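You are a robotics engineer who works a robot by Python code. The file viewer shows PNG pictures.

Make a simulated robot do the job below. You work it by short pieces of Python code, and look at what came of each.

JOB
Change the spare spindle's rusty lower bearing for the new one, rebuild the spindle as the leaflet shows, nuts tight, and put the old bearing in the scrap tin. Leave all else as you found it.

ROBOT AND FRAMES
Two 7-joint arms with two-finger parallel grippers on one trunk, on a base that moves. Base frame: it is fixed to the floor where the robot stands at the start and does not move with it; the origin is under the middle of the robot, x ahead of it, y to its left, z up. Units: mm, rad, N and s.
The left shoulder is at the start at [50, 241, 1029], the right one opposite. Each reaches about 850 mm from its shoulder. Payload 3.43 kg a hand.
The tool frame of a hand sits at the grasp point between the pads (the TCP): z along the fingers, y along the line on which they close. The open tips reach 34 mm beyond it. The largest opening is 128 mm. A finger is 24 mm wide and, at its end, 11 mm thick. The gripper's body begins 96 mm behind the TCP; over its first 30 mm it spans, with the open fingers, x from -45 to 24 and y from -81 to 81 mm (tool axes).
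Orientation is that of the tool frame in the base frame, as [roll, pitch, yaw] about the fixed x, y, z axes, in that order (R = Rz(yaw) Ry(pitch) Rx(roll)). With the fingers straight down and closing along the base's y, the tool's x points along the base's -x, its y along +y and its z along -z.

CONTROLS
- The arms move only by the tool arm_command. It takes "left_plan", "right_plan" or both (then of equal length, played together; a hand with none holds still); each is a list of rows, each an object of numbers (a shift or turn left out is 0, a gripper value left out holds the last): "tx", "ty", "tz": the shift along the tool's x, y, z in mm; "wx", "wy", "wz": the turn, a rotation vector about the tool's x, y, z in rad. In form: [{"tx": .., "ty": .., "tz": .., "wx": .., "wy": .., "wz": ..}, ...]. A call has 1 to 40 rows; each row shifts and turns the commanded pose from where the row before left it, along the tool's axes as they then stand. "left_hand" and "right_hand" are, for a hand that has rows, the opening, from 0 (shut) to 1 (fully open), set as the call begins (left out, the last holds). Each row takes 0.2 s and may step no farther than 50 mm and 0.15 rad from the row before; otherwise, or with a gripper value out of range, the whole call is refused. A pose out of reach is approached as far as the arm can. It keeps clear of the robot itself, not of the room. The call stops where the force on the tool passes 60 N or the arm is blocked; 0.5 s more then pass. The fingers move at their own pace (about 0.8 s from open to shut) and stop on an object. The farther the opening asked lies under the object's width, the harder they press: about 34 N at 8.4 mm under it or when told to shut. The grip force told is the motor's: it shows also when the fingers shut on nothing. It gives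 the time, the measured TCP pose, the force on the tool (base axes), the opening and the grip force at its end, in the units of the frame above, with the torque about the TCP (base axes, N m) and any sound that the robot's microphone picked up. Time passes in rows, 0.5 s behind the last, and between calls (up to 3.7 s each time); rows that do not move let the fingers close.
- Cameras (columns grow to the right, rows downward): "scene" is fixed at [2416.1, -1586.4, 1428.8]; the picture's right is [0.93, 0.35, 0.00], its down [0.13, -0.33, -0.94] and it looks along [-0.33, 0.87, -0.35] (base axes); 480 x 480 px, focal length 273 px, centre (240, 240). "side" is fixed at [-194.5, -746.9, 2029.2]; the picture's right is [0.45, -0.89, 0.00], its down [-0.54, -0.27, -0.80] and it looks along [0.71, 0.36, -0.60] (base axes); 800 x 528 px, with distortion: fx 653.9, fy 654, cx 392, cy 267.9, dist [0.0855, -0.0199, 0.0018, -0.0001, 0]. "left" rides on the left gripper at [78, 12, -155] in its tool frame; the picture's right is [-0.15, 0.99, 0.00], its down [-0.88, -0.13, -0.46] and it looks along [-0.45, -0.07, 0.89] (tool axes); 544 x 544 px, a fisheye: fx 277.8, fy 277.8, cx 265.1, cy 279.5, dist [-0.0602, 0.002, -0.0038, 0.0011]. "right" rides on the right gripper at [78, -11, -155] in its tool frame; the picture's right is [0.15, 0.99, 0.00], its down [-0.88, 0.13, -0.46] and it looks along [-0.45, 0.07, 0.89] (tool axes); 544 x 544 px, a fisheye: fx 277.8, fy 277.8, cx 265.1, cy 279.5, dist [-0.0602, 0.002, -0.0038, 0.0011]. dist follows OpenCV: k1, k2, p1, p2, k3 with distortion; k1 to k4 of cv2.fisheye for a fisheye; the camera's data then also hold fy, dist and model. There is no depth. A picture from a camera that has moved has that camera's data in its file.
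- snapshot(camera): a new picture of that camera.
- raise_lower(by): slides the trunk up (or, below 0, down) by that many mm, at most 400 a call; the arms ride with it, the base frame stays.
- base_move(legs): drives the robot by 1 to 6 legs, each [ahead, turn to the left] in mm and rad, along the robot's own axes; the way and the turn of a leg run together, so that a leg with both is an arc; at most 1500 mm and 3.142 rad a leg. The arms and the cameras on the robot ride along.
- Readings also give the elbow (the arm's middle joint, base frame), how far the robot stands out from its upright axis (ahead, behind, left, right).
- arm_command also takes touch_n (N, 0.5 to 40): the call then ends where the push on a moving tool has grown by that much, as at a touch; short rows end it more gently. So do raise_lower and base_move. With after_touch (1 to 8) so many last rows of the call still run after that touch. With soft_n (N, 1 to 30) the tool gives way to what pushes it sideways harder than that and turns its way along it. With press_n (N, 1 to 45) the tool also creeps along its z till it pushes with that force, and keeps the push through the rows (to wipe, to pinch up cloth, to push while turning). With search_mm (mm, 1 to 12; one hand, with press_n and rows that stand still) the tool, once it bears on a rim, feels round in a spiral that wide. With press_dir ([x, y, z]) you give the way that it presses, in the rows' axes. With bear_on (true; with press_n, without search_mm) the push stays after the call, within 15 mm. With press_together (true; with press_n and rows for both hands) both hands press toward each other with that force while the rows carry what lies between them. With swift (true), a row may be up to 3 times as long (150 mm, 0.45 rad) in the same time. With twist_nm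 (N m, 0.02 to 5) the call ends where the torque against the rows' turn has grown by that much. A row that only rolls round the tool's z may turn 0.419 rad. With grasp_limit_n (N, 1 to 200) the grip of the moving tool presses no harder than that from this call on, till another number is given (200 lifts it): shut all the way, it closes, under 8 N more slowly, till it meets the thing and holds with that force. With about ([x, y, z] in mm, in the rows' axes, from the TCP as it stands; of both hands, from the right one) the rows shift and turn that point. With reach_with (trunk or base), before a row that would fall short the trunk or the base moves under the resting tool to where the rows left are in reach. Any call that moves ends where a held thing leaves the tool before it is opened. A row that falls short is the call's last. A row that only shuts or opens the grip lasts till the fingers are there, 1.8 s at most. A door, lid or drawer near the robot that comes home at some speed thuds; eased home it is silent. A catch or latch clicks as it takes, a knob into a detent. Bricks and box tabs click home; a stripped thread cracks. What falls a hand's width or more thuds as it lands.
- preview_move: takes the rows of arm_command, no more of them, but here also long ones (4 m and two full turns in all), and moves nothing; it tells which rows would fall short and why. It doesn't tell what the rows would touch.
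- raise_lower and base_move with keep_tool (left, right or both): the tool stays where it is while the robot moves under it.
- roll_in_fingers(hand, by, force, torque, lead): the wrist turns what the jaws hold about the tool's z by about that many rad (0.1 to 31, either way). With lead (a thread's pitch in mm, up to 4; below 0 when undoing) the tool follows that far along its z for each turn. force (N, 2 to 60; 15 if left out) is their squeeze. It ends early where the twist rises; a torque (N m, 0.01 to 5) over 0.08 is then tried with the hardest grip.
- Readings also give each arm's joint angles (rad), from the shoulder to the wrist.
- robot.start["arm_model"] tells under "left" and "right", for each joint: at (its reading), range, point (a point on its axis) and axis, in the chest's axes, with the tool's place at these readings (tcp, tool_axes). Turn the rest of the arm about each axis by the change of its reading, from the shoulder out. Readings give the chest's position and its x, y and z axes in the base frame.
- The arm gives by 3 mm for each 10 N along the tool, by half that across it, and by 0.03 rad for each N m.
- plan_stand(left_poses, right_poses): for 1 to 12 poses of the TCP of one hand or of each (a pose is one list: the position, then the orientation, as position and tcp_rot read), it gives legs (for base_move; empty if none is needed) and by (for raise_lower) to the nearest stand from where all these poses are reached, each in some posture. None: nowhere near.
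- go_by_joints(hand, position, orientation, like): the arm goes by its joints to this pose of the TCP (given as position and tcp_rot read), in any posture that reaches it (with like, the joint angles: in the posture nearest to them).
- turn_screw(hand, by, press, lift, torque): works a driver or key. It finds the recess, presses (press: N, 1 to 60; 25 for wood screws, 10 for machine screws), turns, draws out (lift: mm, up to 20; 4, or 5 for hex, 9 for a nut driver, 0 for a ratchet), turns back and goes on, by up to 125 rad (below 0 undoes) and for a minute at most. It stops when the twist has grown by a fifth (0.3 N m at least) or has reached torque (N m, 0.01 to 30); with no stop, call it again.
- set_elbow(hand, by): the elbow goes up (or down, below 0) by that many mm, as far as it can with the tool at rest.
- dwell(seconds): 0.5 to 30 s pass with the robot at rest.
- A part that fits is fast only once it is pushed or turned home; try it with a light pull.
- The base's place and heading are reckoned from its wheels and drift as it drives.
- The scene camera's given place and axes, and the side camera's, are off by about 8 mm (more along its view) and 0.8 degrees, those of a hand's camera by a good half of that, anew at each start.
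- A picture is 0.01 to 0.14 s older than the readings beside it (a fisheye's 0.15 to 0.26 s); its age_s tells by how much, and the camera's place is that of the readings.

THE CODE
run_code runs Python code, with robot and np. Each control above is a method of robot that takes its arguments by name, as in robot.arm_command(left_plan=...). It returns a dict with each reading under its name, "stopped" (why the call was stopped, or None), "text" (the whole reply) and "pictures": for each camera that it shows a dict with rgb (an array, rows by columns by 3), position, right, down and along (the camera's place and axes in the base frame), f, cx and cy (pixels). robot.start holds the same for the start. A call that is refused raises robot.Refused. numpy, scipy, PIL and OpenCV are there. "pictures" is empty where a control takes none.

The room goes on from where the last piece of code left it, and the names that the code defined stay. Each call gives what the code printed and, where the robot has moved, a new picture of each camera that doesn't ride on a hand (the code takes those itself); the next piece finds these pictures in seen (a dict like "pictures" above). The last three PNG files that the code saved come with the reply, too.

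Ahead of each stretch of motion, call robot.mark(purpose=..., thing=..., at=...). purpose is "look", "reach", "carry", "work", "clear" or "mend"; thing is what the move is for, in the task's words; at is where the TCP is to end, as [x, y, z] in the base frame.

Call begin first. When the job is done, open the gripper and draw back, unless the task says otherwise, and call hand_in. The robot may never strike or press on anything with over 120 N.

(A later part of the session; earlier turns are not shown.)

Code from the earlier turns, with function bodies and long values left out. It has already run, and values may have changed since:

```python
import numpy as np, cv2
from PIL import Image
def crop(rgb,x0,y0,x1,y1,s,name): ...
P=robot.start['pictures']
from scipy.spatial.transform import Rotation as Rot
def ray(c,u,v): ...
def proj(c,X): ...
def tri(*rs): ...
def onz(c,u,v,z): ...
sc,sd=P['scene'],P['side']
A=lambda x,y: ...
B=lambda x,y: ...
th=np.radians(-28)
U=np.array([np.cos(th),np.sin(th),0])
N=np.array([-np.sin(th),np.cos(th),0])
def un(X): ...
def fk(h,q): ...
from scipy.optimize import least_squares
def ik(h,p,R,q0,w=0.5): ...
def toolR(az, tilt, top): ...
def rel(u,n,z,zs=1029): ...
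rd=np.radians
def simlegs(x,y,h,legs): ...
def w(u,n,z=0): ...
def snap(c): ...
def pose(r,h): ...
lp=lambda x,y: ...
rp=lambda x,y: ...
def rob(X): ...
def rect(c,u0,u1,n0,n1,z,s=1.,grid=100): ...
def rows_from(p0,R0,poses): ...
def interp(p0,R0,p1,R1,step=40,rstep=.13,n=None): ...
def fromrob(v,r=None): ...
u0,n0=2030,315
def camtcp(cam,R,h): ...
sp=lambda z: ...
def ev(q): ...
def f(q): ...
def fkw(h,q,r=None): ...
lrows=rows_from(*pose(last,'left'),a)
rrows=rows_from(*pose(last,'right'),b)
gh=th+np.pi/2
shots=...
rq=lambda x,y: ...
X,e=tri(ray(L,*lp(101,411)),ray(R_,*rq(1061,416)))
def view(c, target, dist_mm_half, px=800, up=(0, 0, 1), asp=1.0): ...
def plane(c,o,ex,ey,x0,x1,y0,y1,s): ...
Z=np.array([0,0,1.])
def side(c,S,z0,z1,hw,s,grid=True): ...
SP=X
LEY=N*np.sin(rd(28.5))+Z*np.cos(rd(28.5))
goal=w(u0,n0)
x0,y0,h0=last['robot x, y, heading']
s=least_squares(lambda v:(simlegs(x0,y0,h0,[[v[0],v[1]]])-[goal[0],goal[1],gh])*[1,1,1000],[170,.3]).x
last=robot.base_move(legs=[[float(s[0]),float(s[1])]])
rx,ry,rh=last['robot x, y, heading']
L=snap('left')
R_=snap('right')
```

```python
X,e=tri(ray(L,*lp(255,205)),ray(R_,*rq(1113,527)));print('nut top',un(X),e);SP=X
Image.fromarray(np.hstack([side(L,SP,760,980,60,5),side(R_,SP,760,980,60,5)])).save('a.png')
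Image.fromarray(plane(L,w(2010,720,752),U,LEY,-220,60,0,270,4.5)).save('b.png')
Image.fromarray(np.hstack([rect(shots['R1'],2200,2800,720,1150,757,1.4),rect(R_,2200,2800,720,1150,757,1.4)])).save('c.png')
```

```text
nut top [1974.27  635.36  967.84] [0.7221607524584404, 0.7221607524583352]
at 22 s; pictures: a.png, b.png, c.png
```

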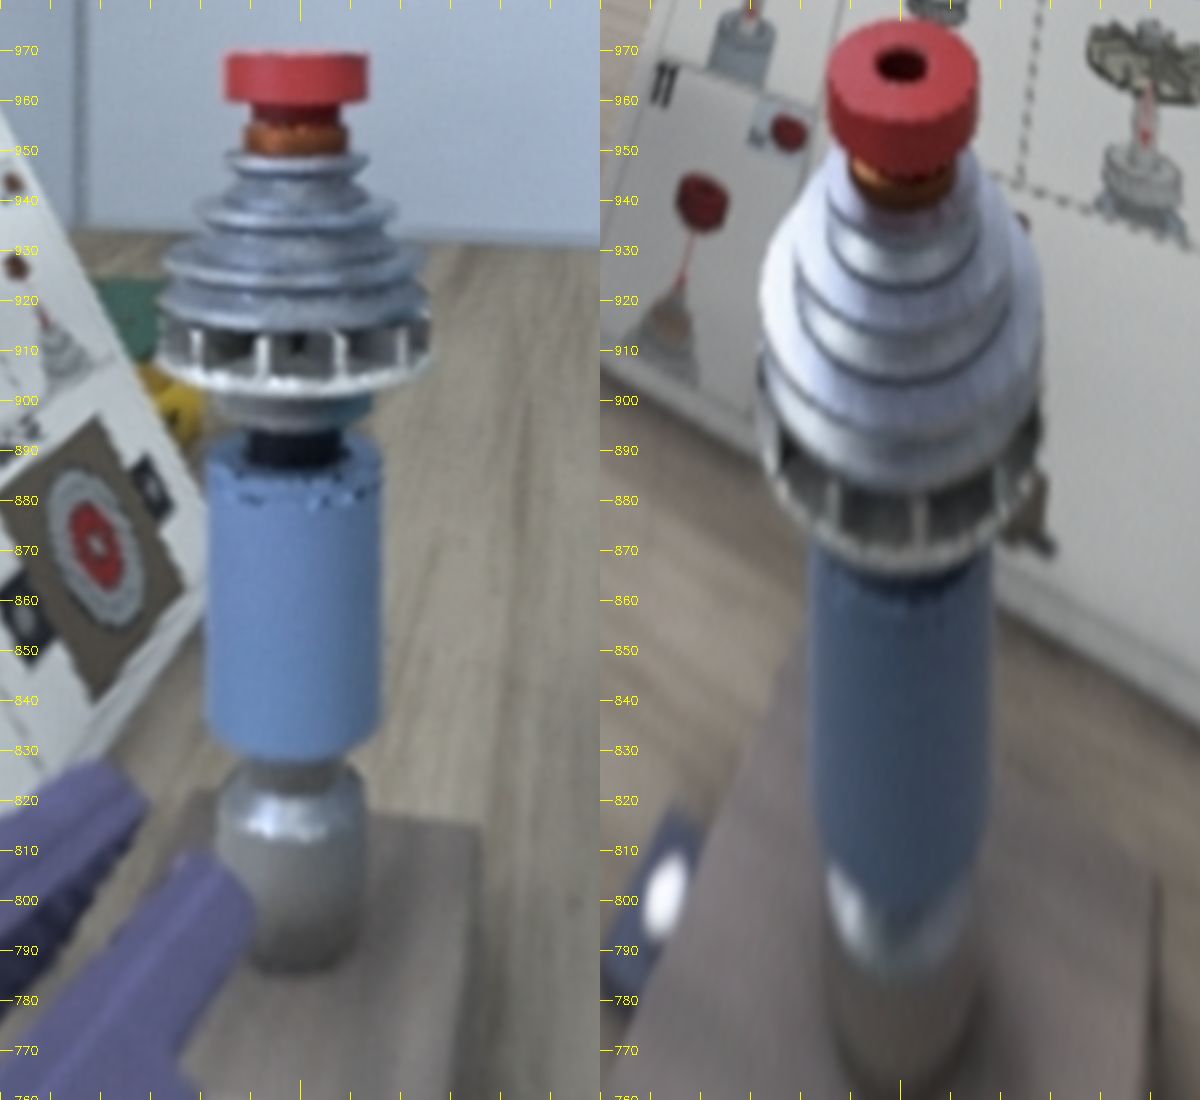

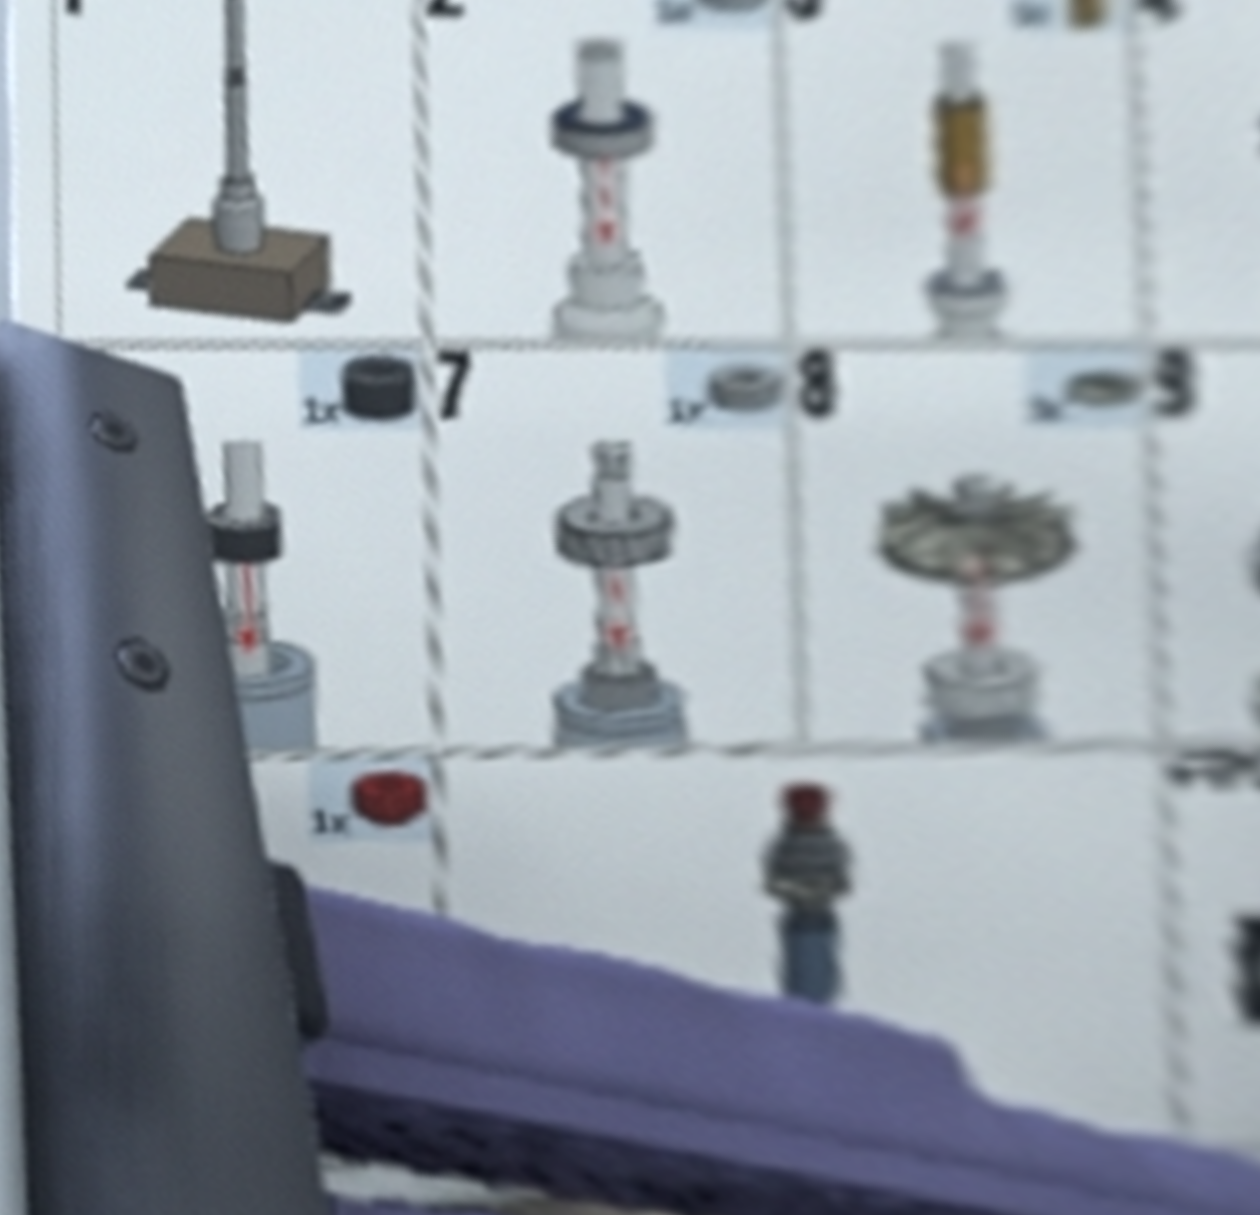

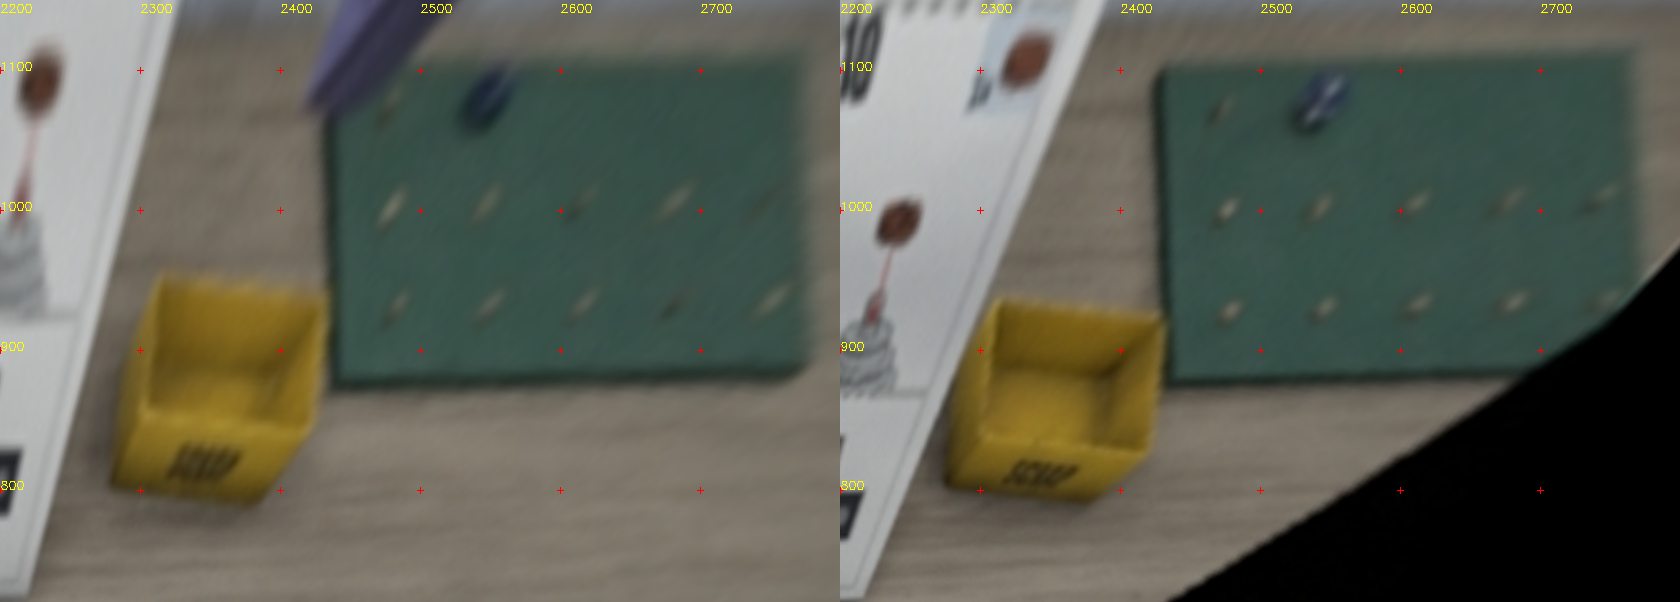

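```python
AZN=th+np.pi/2   # heading of +n
def tR(az,tilt=0,top=0): return toolR(AZN+rd(az),rd(tilt),top)
cmd={'right':pose(last,'right'),'left':pose(last,'left')}
log=[]
def brief(r,h='right'):
    p,R=pose(r,h);c=cmd[h]
    print(f"t={r['time']} stop={r['stopped']} tcp(un)={un(p)} d={un(p-c[0])} drot={un(Rot.from_matrix(R@c[1].T).as_rotvec())*1000} F={un(np.array(r[h+'_force']))} T={un(np.array(r[h+'_ft_torque']))} w={r[h+'_width']} g={r[h+'_finger_force']} q={r[h+'_joint angles']} chest z={r['chest position'][2]}")
    known=('time','left_','right_','trunk','robot x','stands','chest','left joints','right joints')
    for l in r['text'].split('\n'):
        if not l.startswith(known): print('   |',l)
def play(poses,h='right',hand=None,preview=False,**kw):
    global last
    rows=rows_from(*cmd[h],poses);a={h+'_plan':rows}
    if preview: return robot.preview_move(**a)['text']
    if hand is not None:a[h+'_hand']=float(hand)
    last=robot.arm_command(**a,**kw)
    cmd[h]=poses[-1]
    brief(last,h)
    if last['stopped'] or 'press_n' in kw or 'soft_n' in kw or 'commanded pose is now' in last['text']: cmd[h]=pose(last,h)
    log.append((last,cmd[h]));return last
def to(p,R=None,h='right',step=40,rstep=.13,n=None):
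    return interp(*cmd[h],np.array(p,float),cmd[h][1] if R is None else R,step,rstep,n)
def grab(name):
    global L,R_
    L=snap('left');R_=snap('right');L['tool']=pose(last,'left');R_['tool']=pose(last,'right');R_['cmd']=cmd['right'];R_['w']=last['right_width']
    shots['L'+name]=L;shots['R'+name]=R_
def both(fn='a.png'):
    Image.fromarray(np.hstack([L['rgb'],R_['rgb'][::-1,::-1]])).resize((1632,816),Image.LANCZOS).save(fn)
shots['R2']['tool']=pose(last,'right');shots['R2']['w']=last['right_width'];shots['L2']['tool']=pose(last,'left')
RV=tR(0)
tgt=w(1974,636,1022)
pl=to(tgt,RV);print(play(pl,preview=True))
robot.mark(purpose='reach',thing='red nut',at=[*tgt[:2],992.])
play(pl,hand=46/128)
grab('3');both()
```

```text
every row is in reach
t=23.7 stop=None tcp(un)=[1972.5   634.73 1021.9 ] d=[-1.5  -1.27 -0.1 ] drot=[-1.    2.59  2.49] F=[-1.08  0.33  0.1 ] T=[-0.02  0.02  0.02] w=45.5 g=0.0 q=[2.096, -0.037, -1.412, 1.391, -1.066, 1.778, -1.679] chest z=1029.7
   | stops so far: 1
at 24 s; pictures: scene, side, a.png
```

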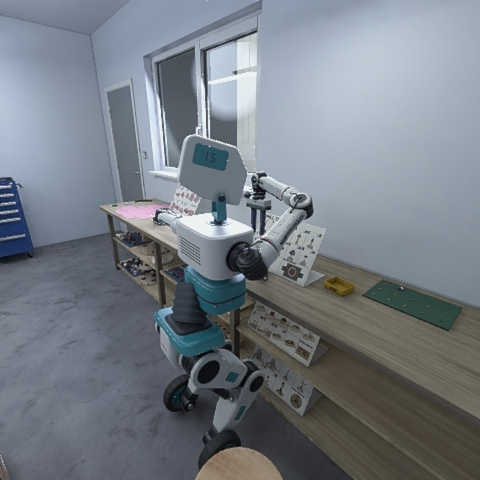

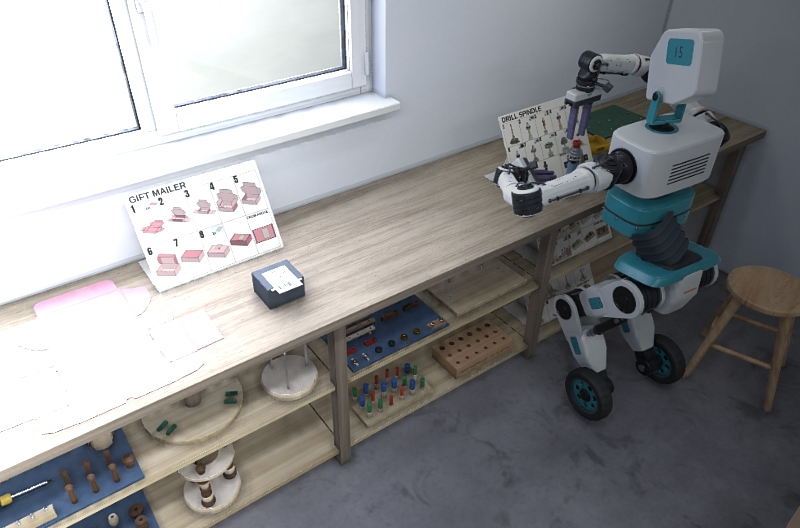

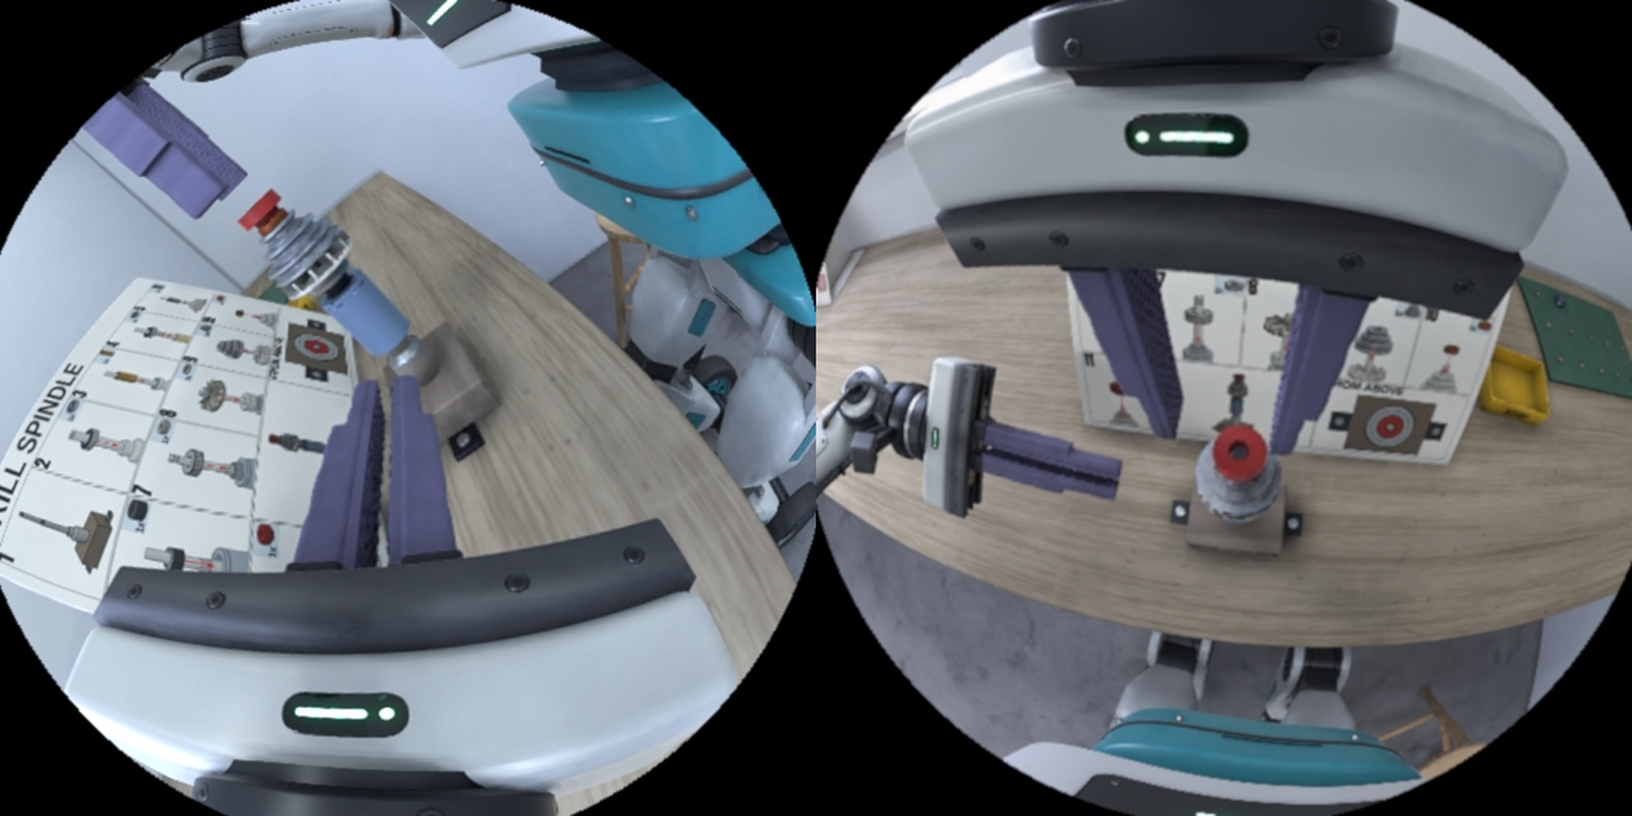

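```python
def zoom(c,x0,y0,x1,y1,s,marks=(),tick=10):
    im=cv2.resize(c['rgb'][y0:y1,x0:x1],None,fx=s,fy=s,interpolation=cv2.INTER_CUBIC)
    for x in range(-(-x0//tick)*tick,x1,tick):
        X=int((x-x0+.5)*s);cv2.line(im,(X,0),(X,8),(255,255,0));cv2.putText(im,str(x),(X-12,20),0,.4,(255,255,0))
    for y in range(-(-y0//tick)*tick,y1,tick):
        Y=int((y-y0+.5)*s);cv2.line(im,(0,Y),(8,Y),(255,255,0));cv2.putText(im,str(y),(10,Y+4),0,.4,(255,255,0))
    for m in marks: cv2.circle(im,(int((m[0]-x0+.5)*s),int((m[1]-y0+.5)*s)),2,(0,255,0),-1)
    return im
def tips(p,R,wd): return [p+R@[x,s*wd/2,34] for s in (-1,1) for x in (-12,12)]
p,R=pose(last,'right')
Image.fromarray(side(L,SP,930,1060,60,8)).save('a.png')
Image.fromarray(zoom(R_,210,195,330,295,10,proj(R_,tips(p,R,45.5)))).save('b.png')
c=shots['R2'];Image.fromarray(np.vstack([zoom(c,160,220,220,280,10,proj(c,tips(*c['tool'],128.4))),zoom(c,330,240,390,300,10,proj(c,tips(*c['tool'],128.4)))])).save('c.png')
for k in ('R2','R3'):
    c=shots[k];p,R=c['tool'];print(R.T@(c['position']-p),R.T@c['right']*100,R.T@c['down']*100,R.T@c['along']*100)
print(un(L['position']),un(shots['L2']['position']))
```

```text
[  78.17  -10.86 -156.24] [14.59 98.93 -0.28] [-88.1   12.86 -45.53] [-45.01   6.88  89.03]
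[  76.14  -12.05 -155.76] [14.93 98.88  0.22] [-87.87  13.37 -45.83] [-45.35   6.65  88.88]
[1723.06  570.28  973.5 ] [1723.06  570.28  973.6 ]
at 24 s; pictures: a.png, b.png, c.png
```

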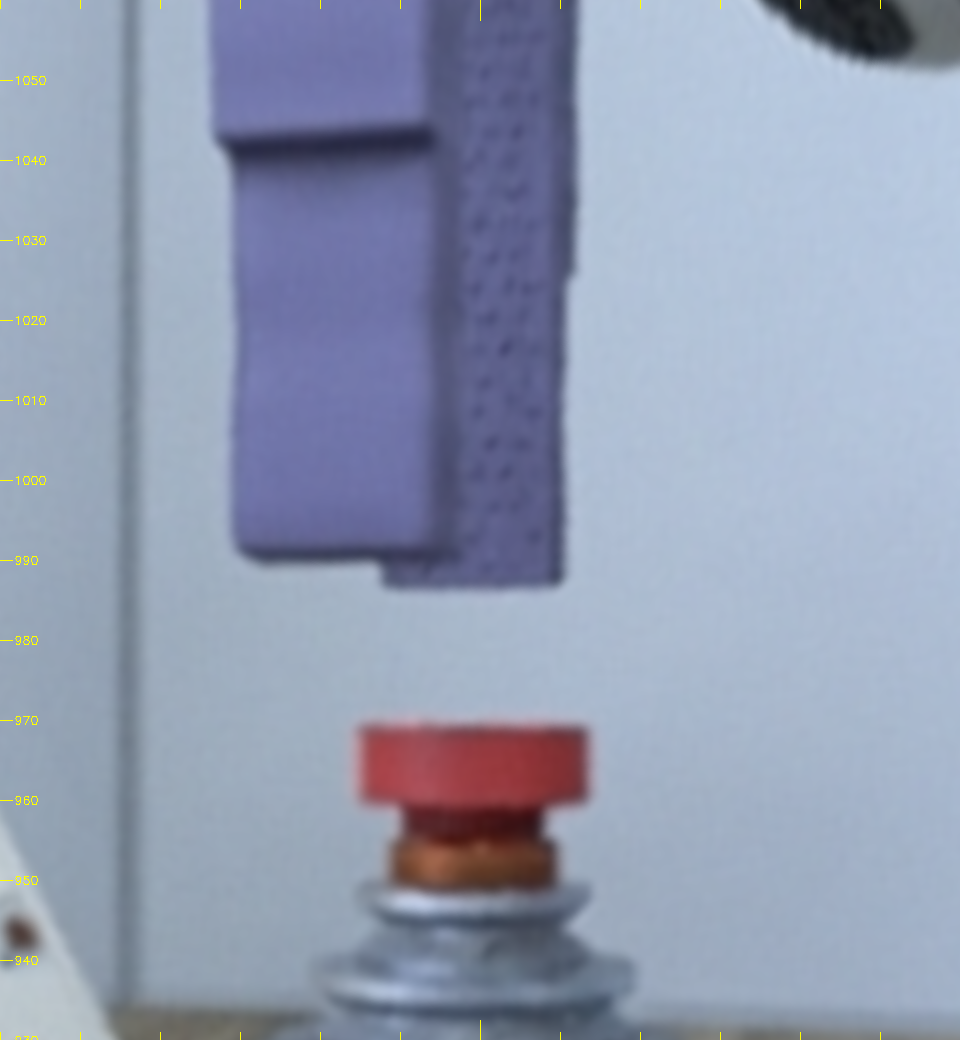

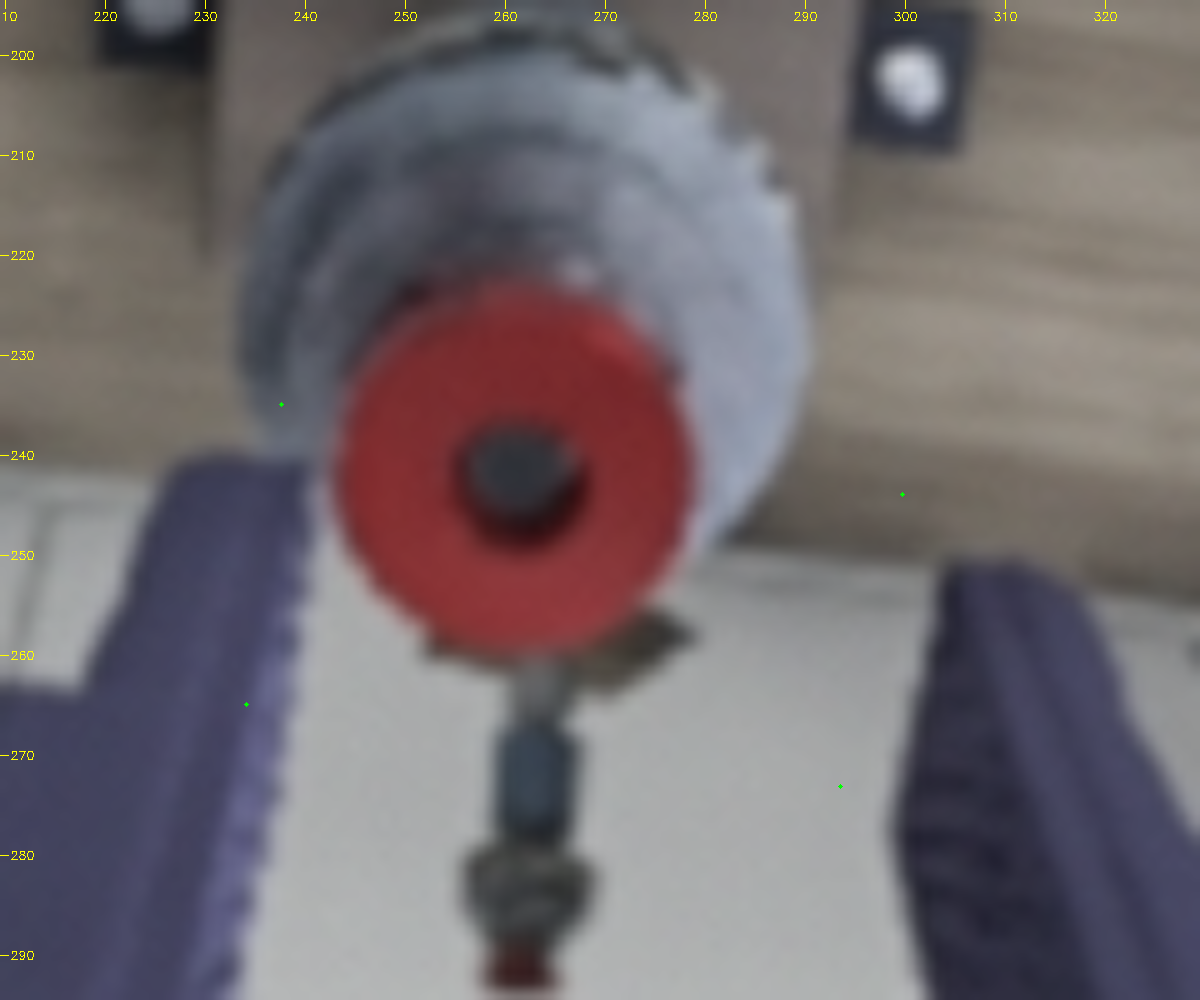

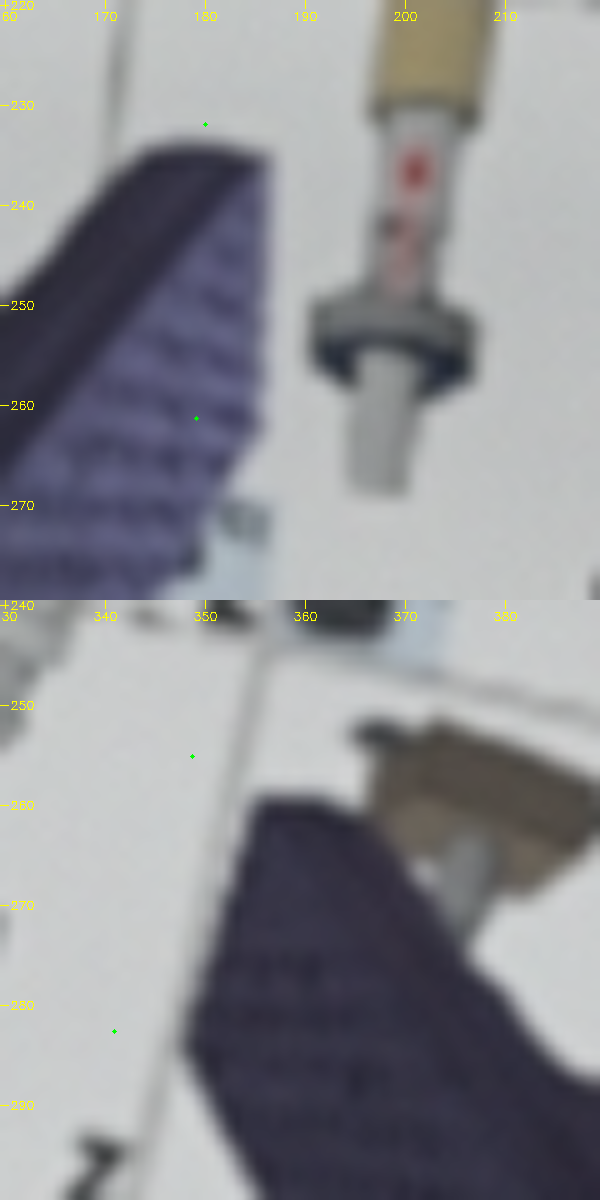

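```python
def blob(c,u,v,rad,fn):
    x0,y0=int(round(u))-rad,int(round(v))-rad
    im=c['rgb'][y0:y0+2*rad+1,x0:x0+2*rad+1].astype(float);m=fn(im);m=np.clip((m-np.median(m))/(m.max()-np.median(m))-.3,0,.4)
    yy,xx=np.mgrid[:m.shape[0],:m.shape[1]];return np.array([x0+(m*xx).sum()/m.sum(),y0+(m*yy).sum()/m.sum()])
red=lambda im:im[...,0]-(im[...,1]+im[...,2])/2
bri=lambda im:im.sum(-1); dark=lambda im:-im.sum(-1)
R2,R3,L3=shots['R2'],shots['R3'],shots['L3']
feat={}
feat['boltR']={'R2':blob(R2,*rq(1210,746),6,bri),'R3':blob(R3,*rq(1294,523),5,bri)}
feat['boltL']={'R2':blob(R2,*rq(1067,705),5,bri),'R3':blob(R3,*rq(1181,511),5,bri),'L3':blob(L3,*lp(463,441),6,bri)}
feat['above']={'R2':blob(R2,*rq(1341,647),15,red),'R3':blob(R3,*rq(1389,426),13,red),'L3':blob(L3,*lp(316,347),13,red)}
feat['p11']={'R2':blob(R2,*rq(1038,570),11,red),'R3':blob(R3,*rq(1118,386),8,red)}
feat['p10']={'R2':blob(R2,*rq(1408,546),8,red),'R3':blob(R3,*rq(1451,349),7,red),'L3':blob(L3,*lp(240,313),5,red)}
feat['i10']={'R2':blob(R2,*rq(1443,513),6,red),'R3':blob(R3,*rq(1485,325),5,red),'L3':blob(L3,*lp(221,299),4,red)}
feat['newb']={'R2':blob(R2,*rq(1537,526),7,lambda im:im[...,2]-im[...,1]),'R3':blob(R3,*rq(1560,301),7,lambda im:im[...,2]-im[...,1])}
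feat['nut']={'R2':blob(R2,*rq(1113,527),9,lambda im:-im[...,0]),'R3':np.array([261.3,243.0]),'L3':proj(L3,SP+np.cross((SP-L3['position'])/np.linalg.norm(SP-L3['position']),Z)*(-0.75)+[0,0,1.5])[0]}
tiles=[]
for n_,d in feat.items():
    row=[]
    for k in ('R2','R3','L3'):
        if k in d:
            u,v=d[k];row.append(zoom(shots[k],int(u)-16,int(v)-16,int(u)+16,int(v)+16,6,[d[k]],100))
        else: row.append(np.zeros((192,192,3),np.uint8))
    tiles.append(np.vstack(row))
Image.fromarray(np.hstack(tiles)).save('a.png')
for n_,d in feat.items():
    X,e=tri(*[ray(shots[k],*v) for k,v in d.items()]);print(n_,un(X),np.round(e,1))
Rc=lambda c:np.stack([c['right'],c['down'],c['along']],1)
np.set_printoptions(precision=4,suppress=True)
for c,(p,R) in [(P['right'],pose(robot.start,'right')),(R2,R2['tool']),(R3,R3['tool']),(R3,R3['cmd'])]:
    print(R.T@(c['position']-p),Rot.from_matrix(R.T@Rc(c)).as_rotvec())
for c,(p,R) in [(P['left'],pose(robot.start,'left')),(L3,L3['tool'])]:
    print(R.T@(c['position']-p),Rot.from_matrix(R.T@Rc(c)).as_rotvec())
np.set_printoptions(precision=2,suppress=True)
```

```text
boltR [2033.45  635.67  763.25] [0.5 0.5]
boltL [1918.43  632.24  766.15] [2.4 1.5 3.4]
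above [2121.38  740.45  802.57] [1.5 1.5 3. ]
p11 [1835.05  737.74  808.82] [1.4 1.4]
p10 [2161.33  790.13  885.5 ] [0.8 1.8 2.3]
i10 [2190.97  806.51  912.89] [0.9 1.6 2.1]
newb [2519.81 1052.37  772.66] [0.8 0.8]
nut [1975.71  634.64  968.45] [0.9 1.6 2. ]
[  77.4776  -13.7181 -156.3361] [-0.3881 -0.3371  1.3933]
[  78.1735  -10.8649 -156.2397] [-0.3914 -0.334   1.3965]
[  76.1442  -12.0464 -155.7557] [-0.3911 -0.3396  1.3916]
[  77.2287  -11.1379 -155.7   ] [-0.3928 -0.3364  1.3899]
[  76.4929   11.6967 -156.1188] [-0.3531 -0.4059  1.6819]
[  77.5975   10.4572 -156.1396] [-0.3485 -0.4085  1.6807]
at 24 s; pictures: a.png
```

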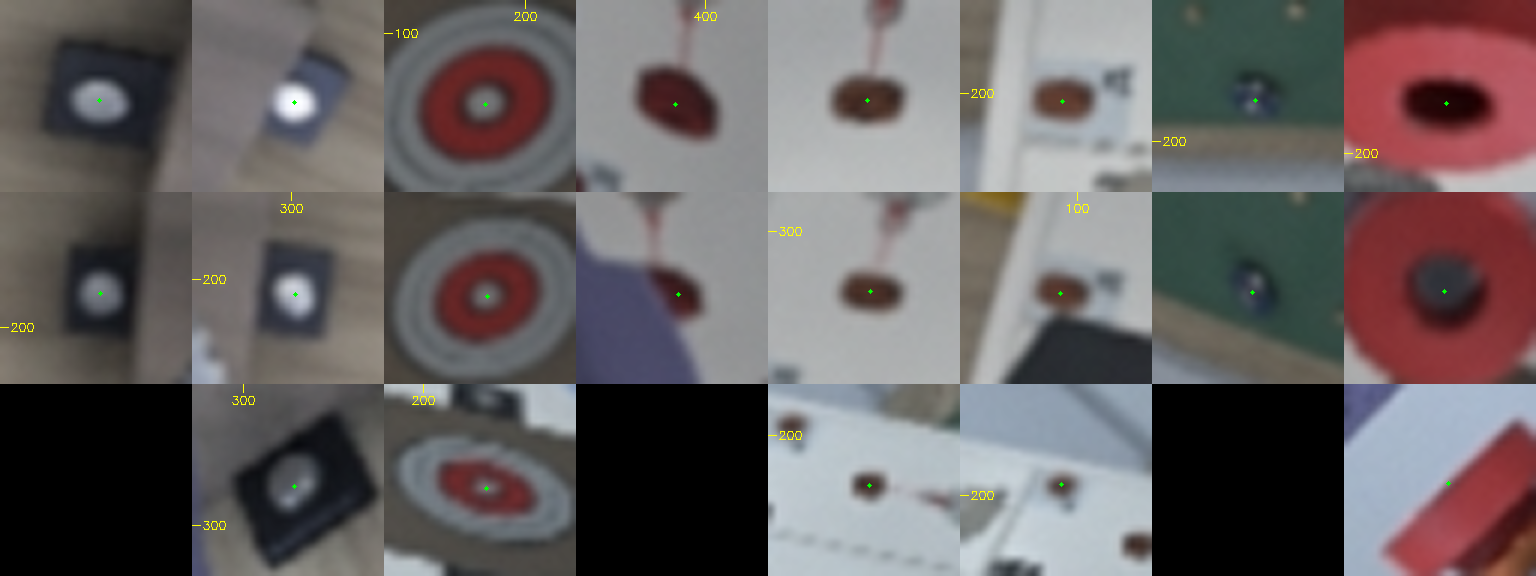

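```python
M0p=np.array([77.6,-11.4,-155.7]);M0R=Rot.from_rotvec([-0.3912,-0.3368,1.393]).as_matrix()
def mk(base,p,R):
    c=dict(base);c['position']=p;c['right'],c['down'],c['along']=R[:,0],R[:,1],R[:,2];return c
def toolfromcam(c):
    R=Rc(c)@M0R.T;return c['position']-R@M0p,R
fc={'R2':[((12,-64.2),(186.3,235.0)),((-12,-64.2),(185.6,262.0)),((12,64.2),(355.0,259.0)),((-12,64.2),(347.6,284.0))],
    'R3':[((12,-22.75),(240.6,240.3)),((12,22.75),(303.6,250.8)),((-12,22.75),(298.2,277.0))]}
dL=SP-L3['position'];dL[2]=0;dL/=np.linalg.norm(dL);exL=np.cross(dL,Z)
sl=lambda x,y:proj(L3,np.array([SP[0],SP[1],0])+exL*(x/8-60)+Z*(1060-y/8))[0]
fl=[((12,-22.75),sl(565,587)),((-12,-22.75),sl(383,587)),((12,22.75),sl(458,561))]
names=[k for k in feat if k not in('p11','newb')]
X0=np.array([tri(*[ray(shots[k],*v) for k,v in feat[n_].items()])[0] for n_ in names])
def pert(p,R,v): return p+v[:3],Rot.from_rotvec(v[3:6]*1e-3).as_matrix()@R
def unpack(v):
    Mp,MR=pert(M0p,M0R,v[:6]);cams={};tools={}
    for i,k in enumerate(('R2','R3')):
        p,R=pert(*toolfromcam(shots[k]),v[6+6*i:12+6*i]);tools[k]=(p,R);cams[k]=mk(shots[k],p+R@Mp,R@MR)
    cams['L3']=mk(L3,*pert(L3['position'],Rc(L3),v[18:24]))
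    return Mp,MR,tools,cams,v[24],v[25:].reshape(-1,3)
def fba(v):
    Mp,MR,tools,cams,hw,X=unpack(v);r=[v[:3]/3,v[3:6]/6,v[18:21]/3,v[21:24]/7,[(hw-1)/.05]]
    for i in range(2): r+= [v[6+6*i:9+6*i]/.7,v[9+6*i:12+6*i]/2]
    for n_,x in zip(names,X):
        for k,uv in feat[n_].items(): r.append((proj(cams[k],x)[0]-uv)/.4)
    for k in fc:
        p,R=tools[k]
        for (a,b),uv in fc[k]: r.append((proj(cams[k],p+R@[a*hw,b,34])[0]-uv)/.5)
    p,R=tools['R3']
    for (a,b),uv in fl: r.append((proj(cams['L3'],p+R@[a*hw,b,34])[0]-uv)/.5)
    return np.concatenate(r)
s=least_squares(fba,np.r_[np.zeros(24),1,X0.ravel()]);Mp,MR,tools,cams,hw,X=unpack(s.x)
print(s.cost,s.x[:25]);print(np.round(s.fun[25:],1))
for n_,x in zip(names,X):print(n_,un(x))
print('tool R3',un(tools['R3'][0]),'from cam',un(toolfromcam(R3)[0]),'cmd',un(cmd['right'][0]));print('nut rel tool',un(X[-1]-tools['R3'][0]-tools['R3'][1]@[0,0,34]))
print('newb',un(tri(*[ray(cams[k],*v) for k,v in feat['newb'].items()])[0]))
```

```text
25.025008866363855 [ 1.82 -4.01  1.17  2.   -2.6   0.68  0.03  0.51  0.14 -0.02 -0.12  0.36
 -0.21 -0.16 -0.11  0.64  0.4  -1.01  3.37 -6.44 -0.48 -5.52 -1.25 -2.31
  0.94]
[-0.2  0.1  0.2 -0.1 -0.5 -0.2  0.8  0.1 -0.  -0.1  0.2  0.2 -0.3 -0.1
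  0.1  0.   0.2 -0.4 -0.2  0.5  0.  -0.2  0.2  0.  -0.3 -0.   0.   0.
  0.1  0.4 -0.2  0.5  1.1 -0.  -0.2 -1.2 -0.9  0.3  0.3 -1.  -0.2  0.3
  2.1  1.7 -0.2 -1.6 -1.4  0.3 -3.3  2.2  0.5 -1.1  1.2 -1. ]
boltR [2037.64  633.73  768.31]
boltL [1924.05  629.62  768.4 ]
above [2124.65  735.71  805.68]
p10 [2163.95  784.51  887.77]
i10 [2193.11  800.6   914.82]
nut [1981.1   631.33  969.2 ]
tool R3 [1973.28  636.25 1021.96] from cam [1973.39  636.49 1022.07] cmd [1974.  636. 1022.]
nut rel tool [  7.87  -4.97 -18.76]
newb [2520.97 1047.51  775.72]
at 24 s; pictures: none, as the robot has not moved
```

```python
LCAM=cams['L3']
def calR(c):
    p,R=toolfromcam(c);d=mk(c,p+R@Mp,R@MR);d['tp']=(p,R);return d
def calL(c):
    d=mk(c,LCAM['position'],Rc(LCAM));return d
_grab=grab
def grab(name):
    global L,R_
    _grab(name);L=calL(L);R_=calR(R_)
    print('tool by cam',un(R_['tp'][0]),'cmd',un(cmd['right'][0]),'Lcam shift',un(shots['L'+name]['position']-L3['position']))
SP=X[-1].copy()
c0=w(1981.6,631.1)
play([(c0+[0,0,1010],RV),(c0+[0,0,999],RV),(c0+[0,0,992],RV)])
grab('4')
Image.fromarray(side(L,SP,920,1020,50,9)).save('a.png')
p,R=R_['tp'];ang=np.linspace(0,2*np.pi,24,endpoint=False)
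def circ(cx,r,z): return [np.array([cx[0]+r*np.cos(a),cx[1]+r*np.sin(a),z]) for a in ang]
Image.fromarray(zoom(R_,220,215,330,305,10,proj(R_,circ(p,14.3,969.2)+tips(p,R,45.5)))).save('b.png')
```

```text
t=24.6 stop=None tcp(un)=[1981.13  629.58  991.1 ] d=[-0.47 -1.52 -0.9 ] drot=[1.   2.59 2.49] F=[ 0.08  0.27 -0.4 ] T=[ 0.07  0.   -0.03] w=45.5 g=0.1 q=[2.047, 0.009, -1.438, 1.511, -1.1, 1.719, -1.63] chest z=1029.7
   | stops so far: 1
tool by cam [1982.27  629.96  990.27] cmd [1981.6  631.1  992. ] Lcam shift [0.  0.  0.1]
at 25 s; pictures: scene, side, a.png, b.png
```

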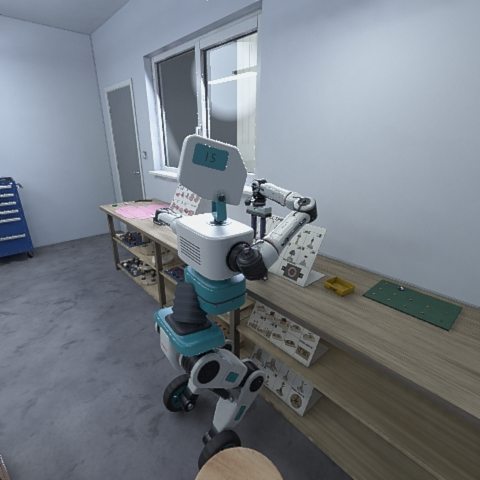

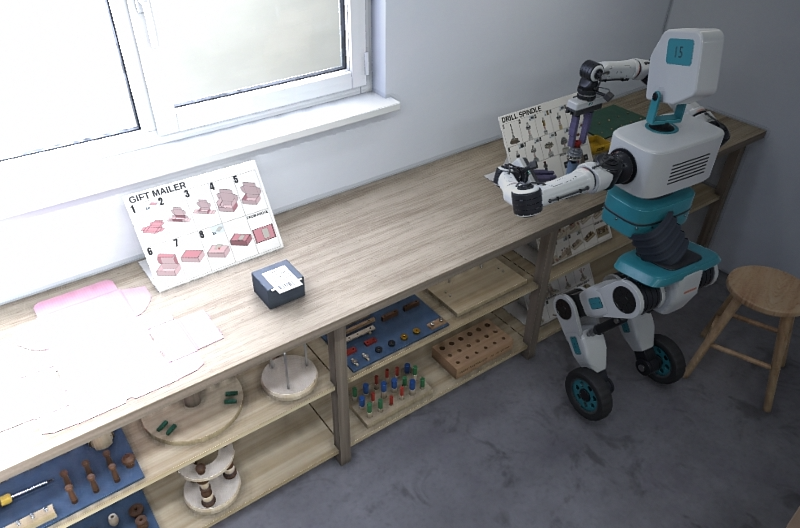

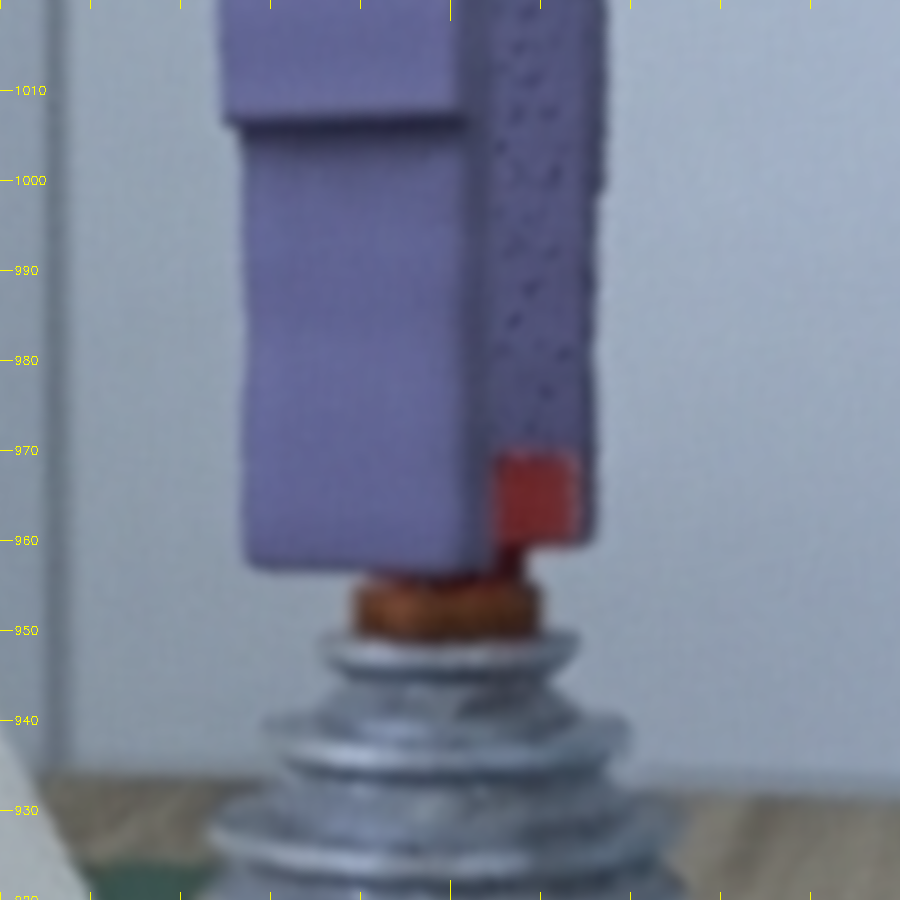

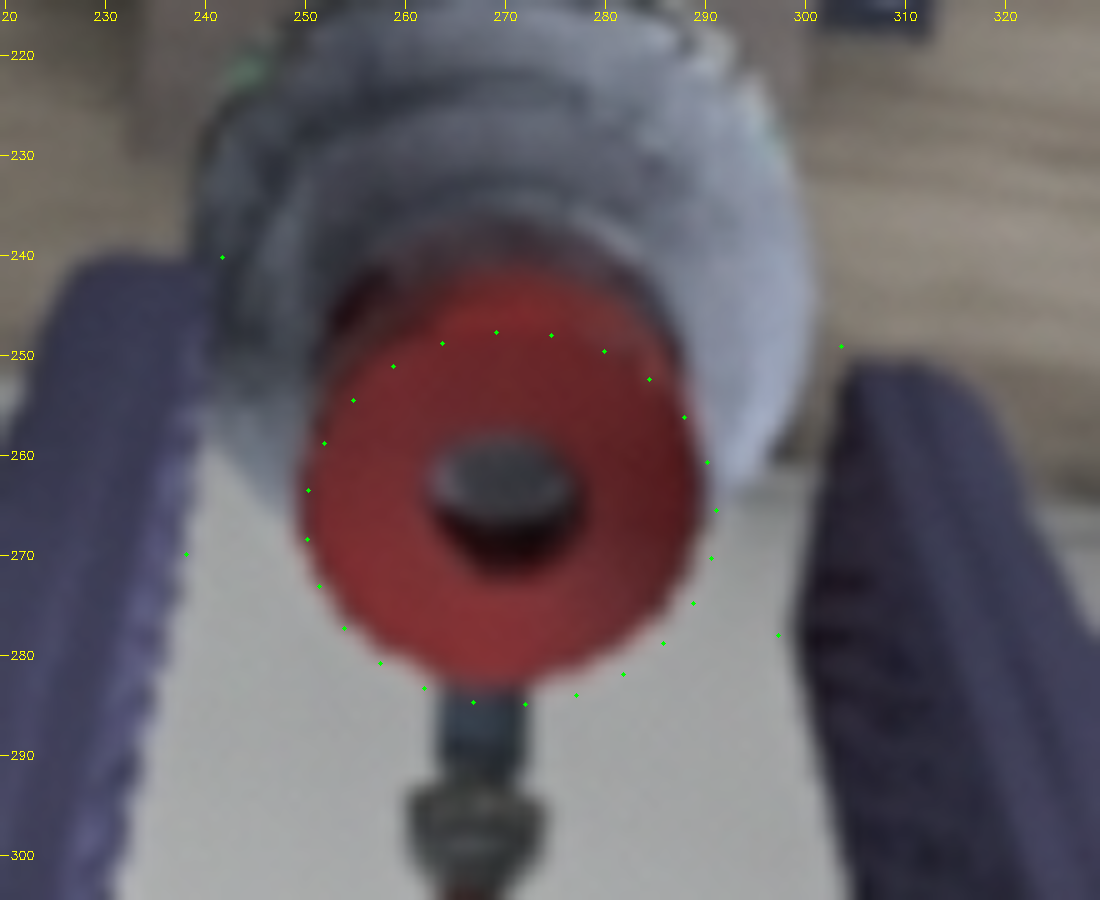

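```python
robot.mark(purpose='work',thing='red nut',at=(c0+[0,0,1003]).tolist())
last=robot.roll_in_fingers(hand='right',by=-6.28,force=15,torque=1.0,lead=-1.5);brief(last)
grab('5')
Image.fromarray(side(L,SP,920,1020,50,9)).save('a.png');both('b.png')
```

```text
t=56.5 stop=None tcp(un)=[1981.78  628.34  993.4 ] d=[ 0.18 -2.76  1.4 ] drot=[-1.   -0.59 -9.51] F=[-0.09 -0.05 -1.1 ] T=[ 0.02 -0.01  0.  ] w=45.8 g=0.1 q=[1.922, -0.017, -1.295, 1.511, -1.222, 1.847, -1.56] chest z=1030.0
   | stops so far: 1
   | fingers rolled: -6.283
   | strokes: 3
tool by cam [1982.69  628.72  991.88] cmd [1981.6  631.1  992. ] Lcam shift [0.  0.  0.1]
at 56 s; pictures: scene, side, a.png, b.png
```

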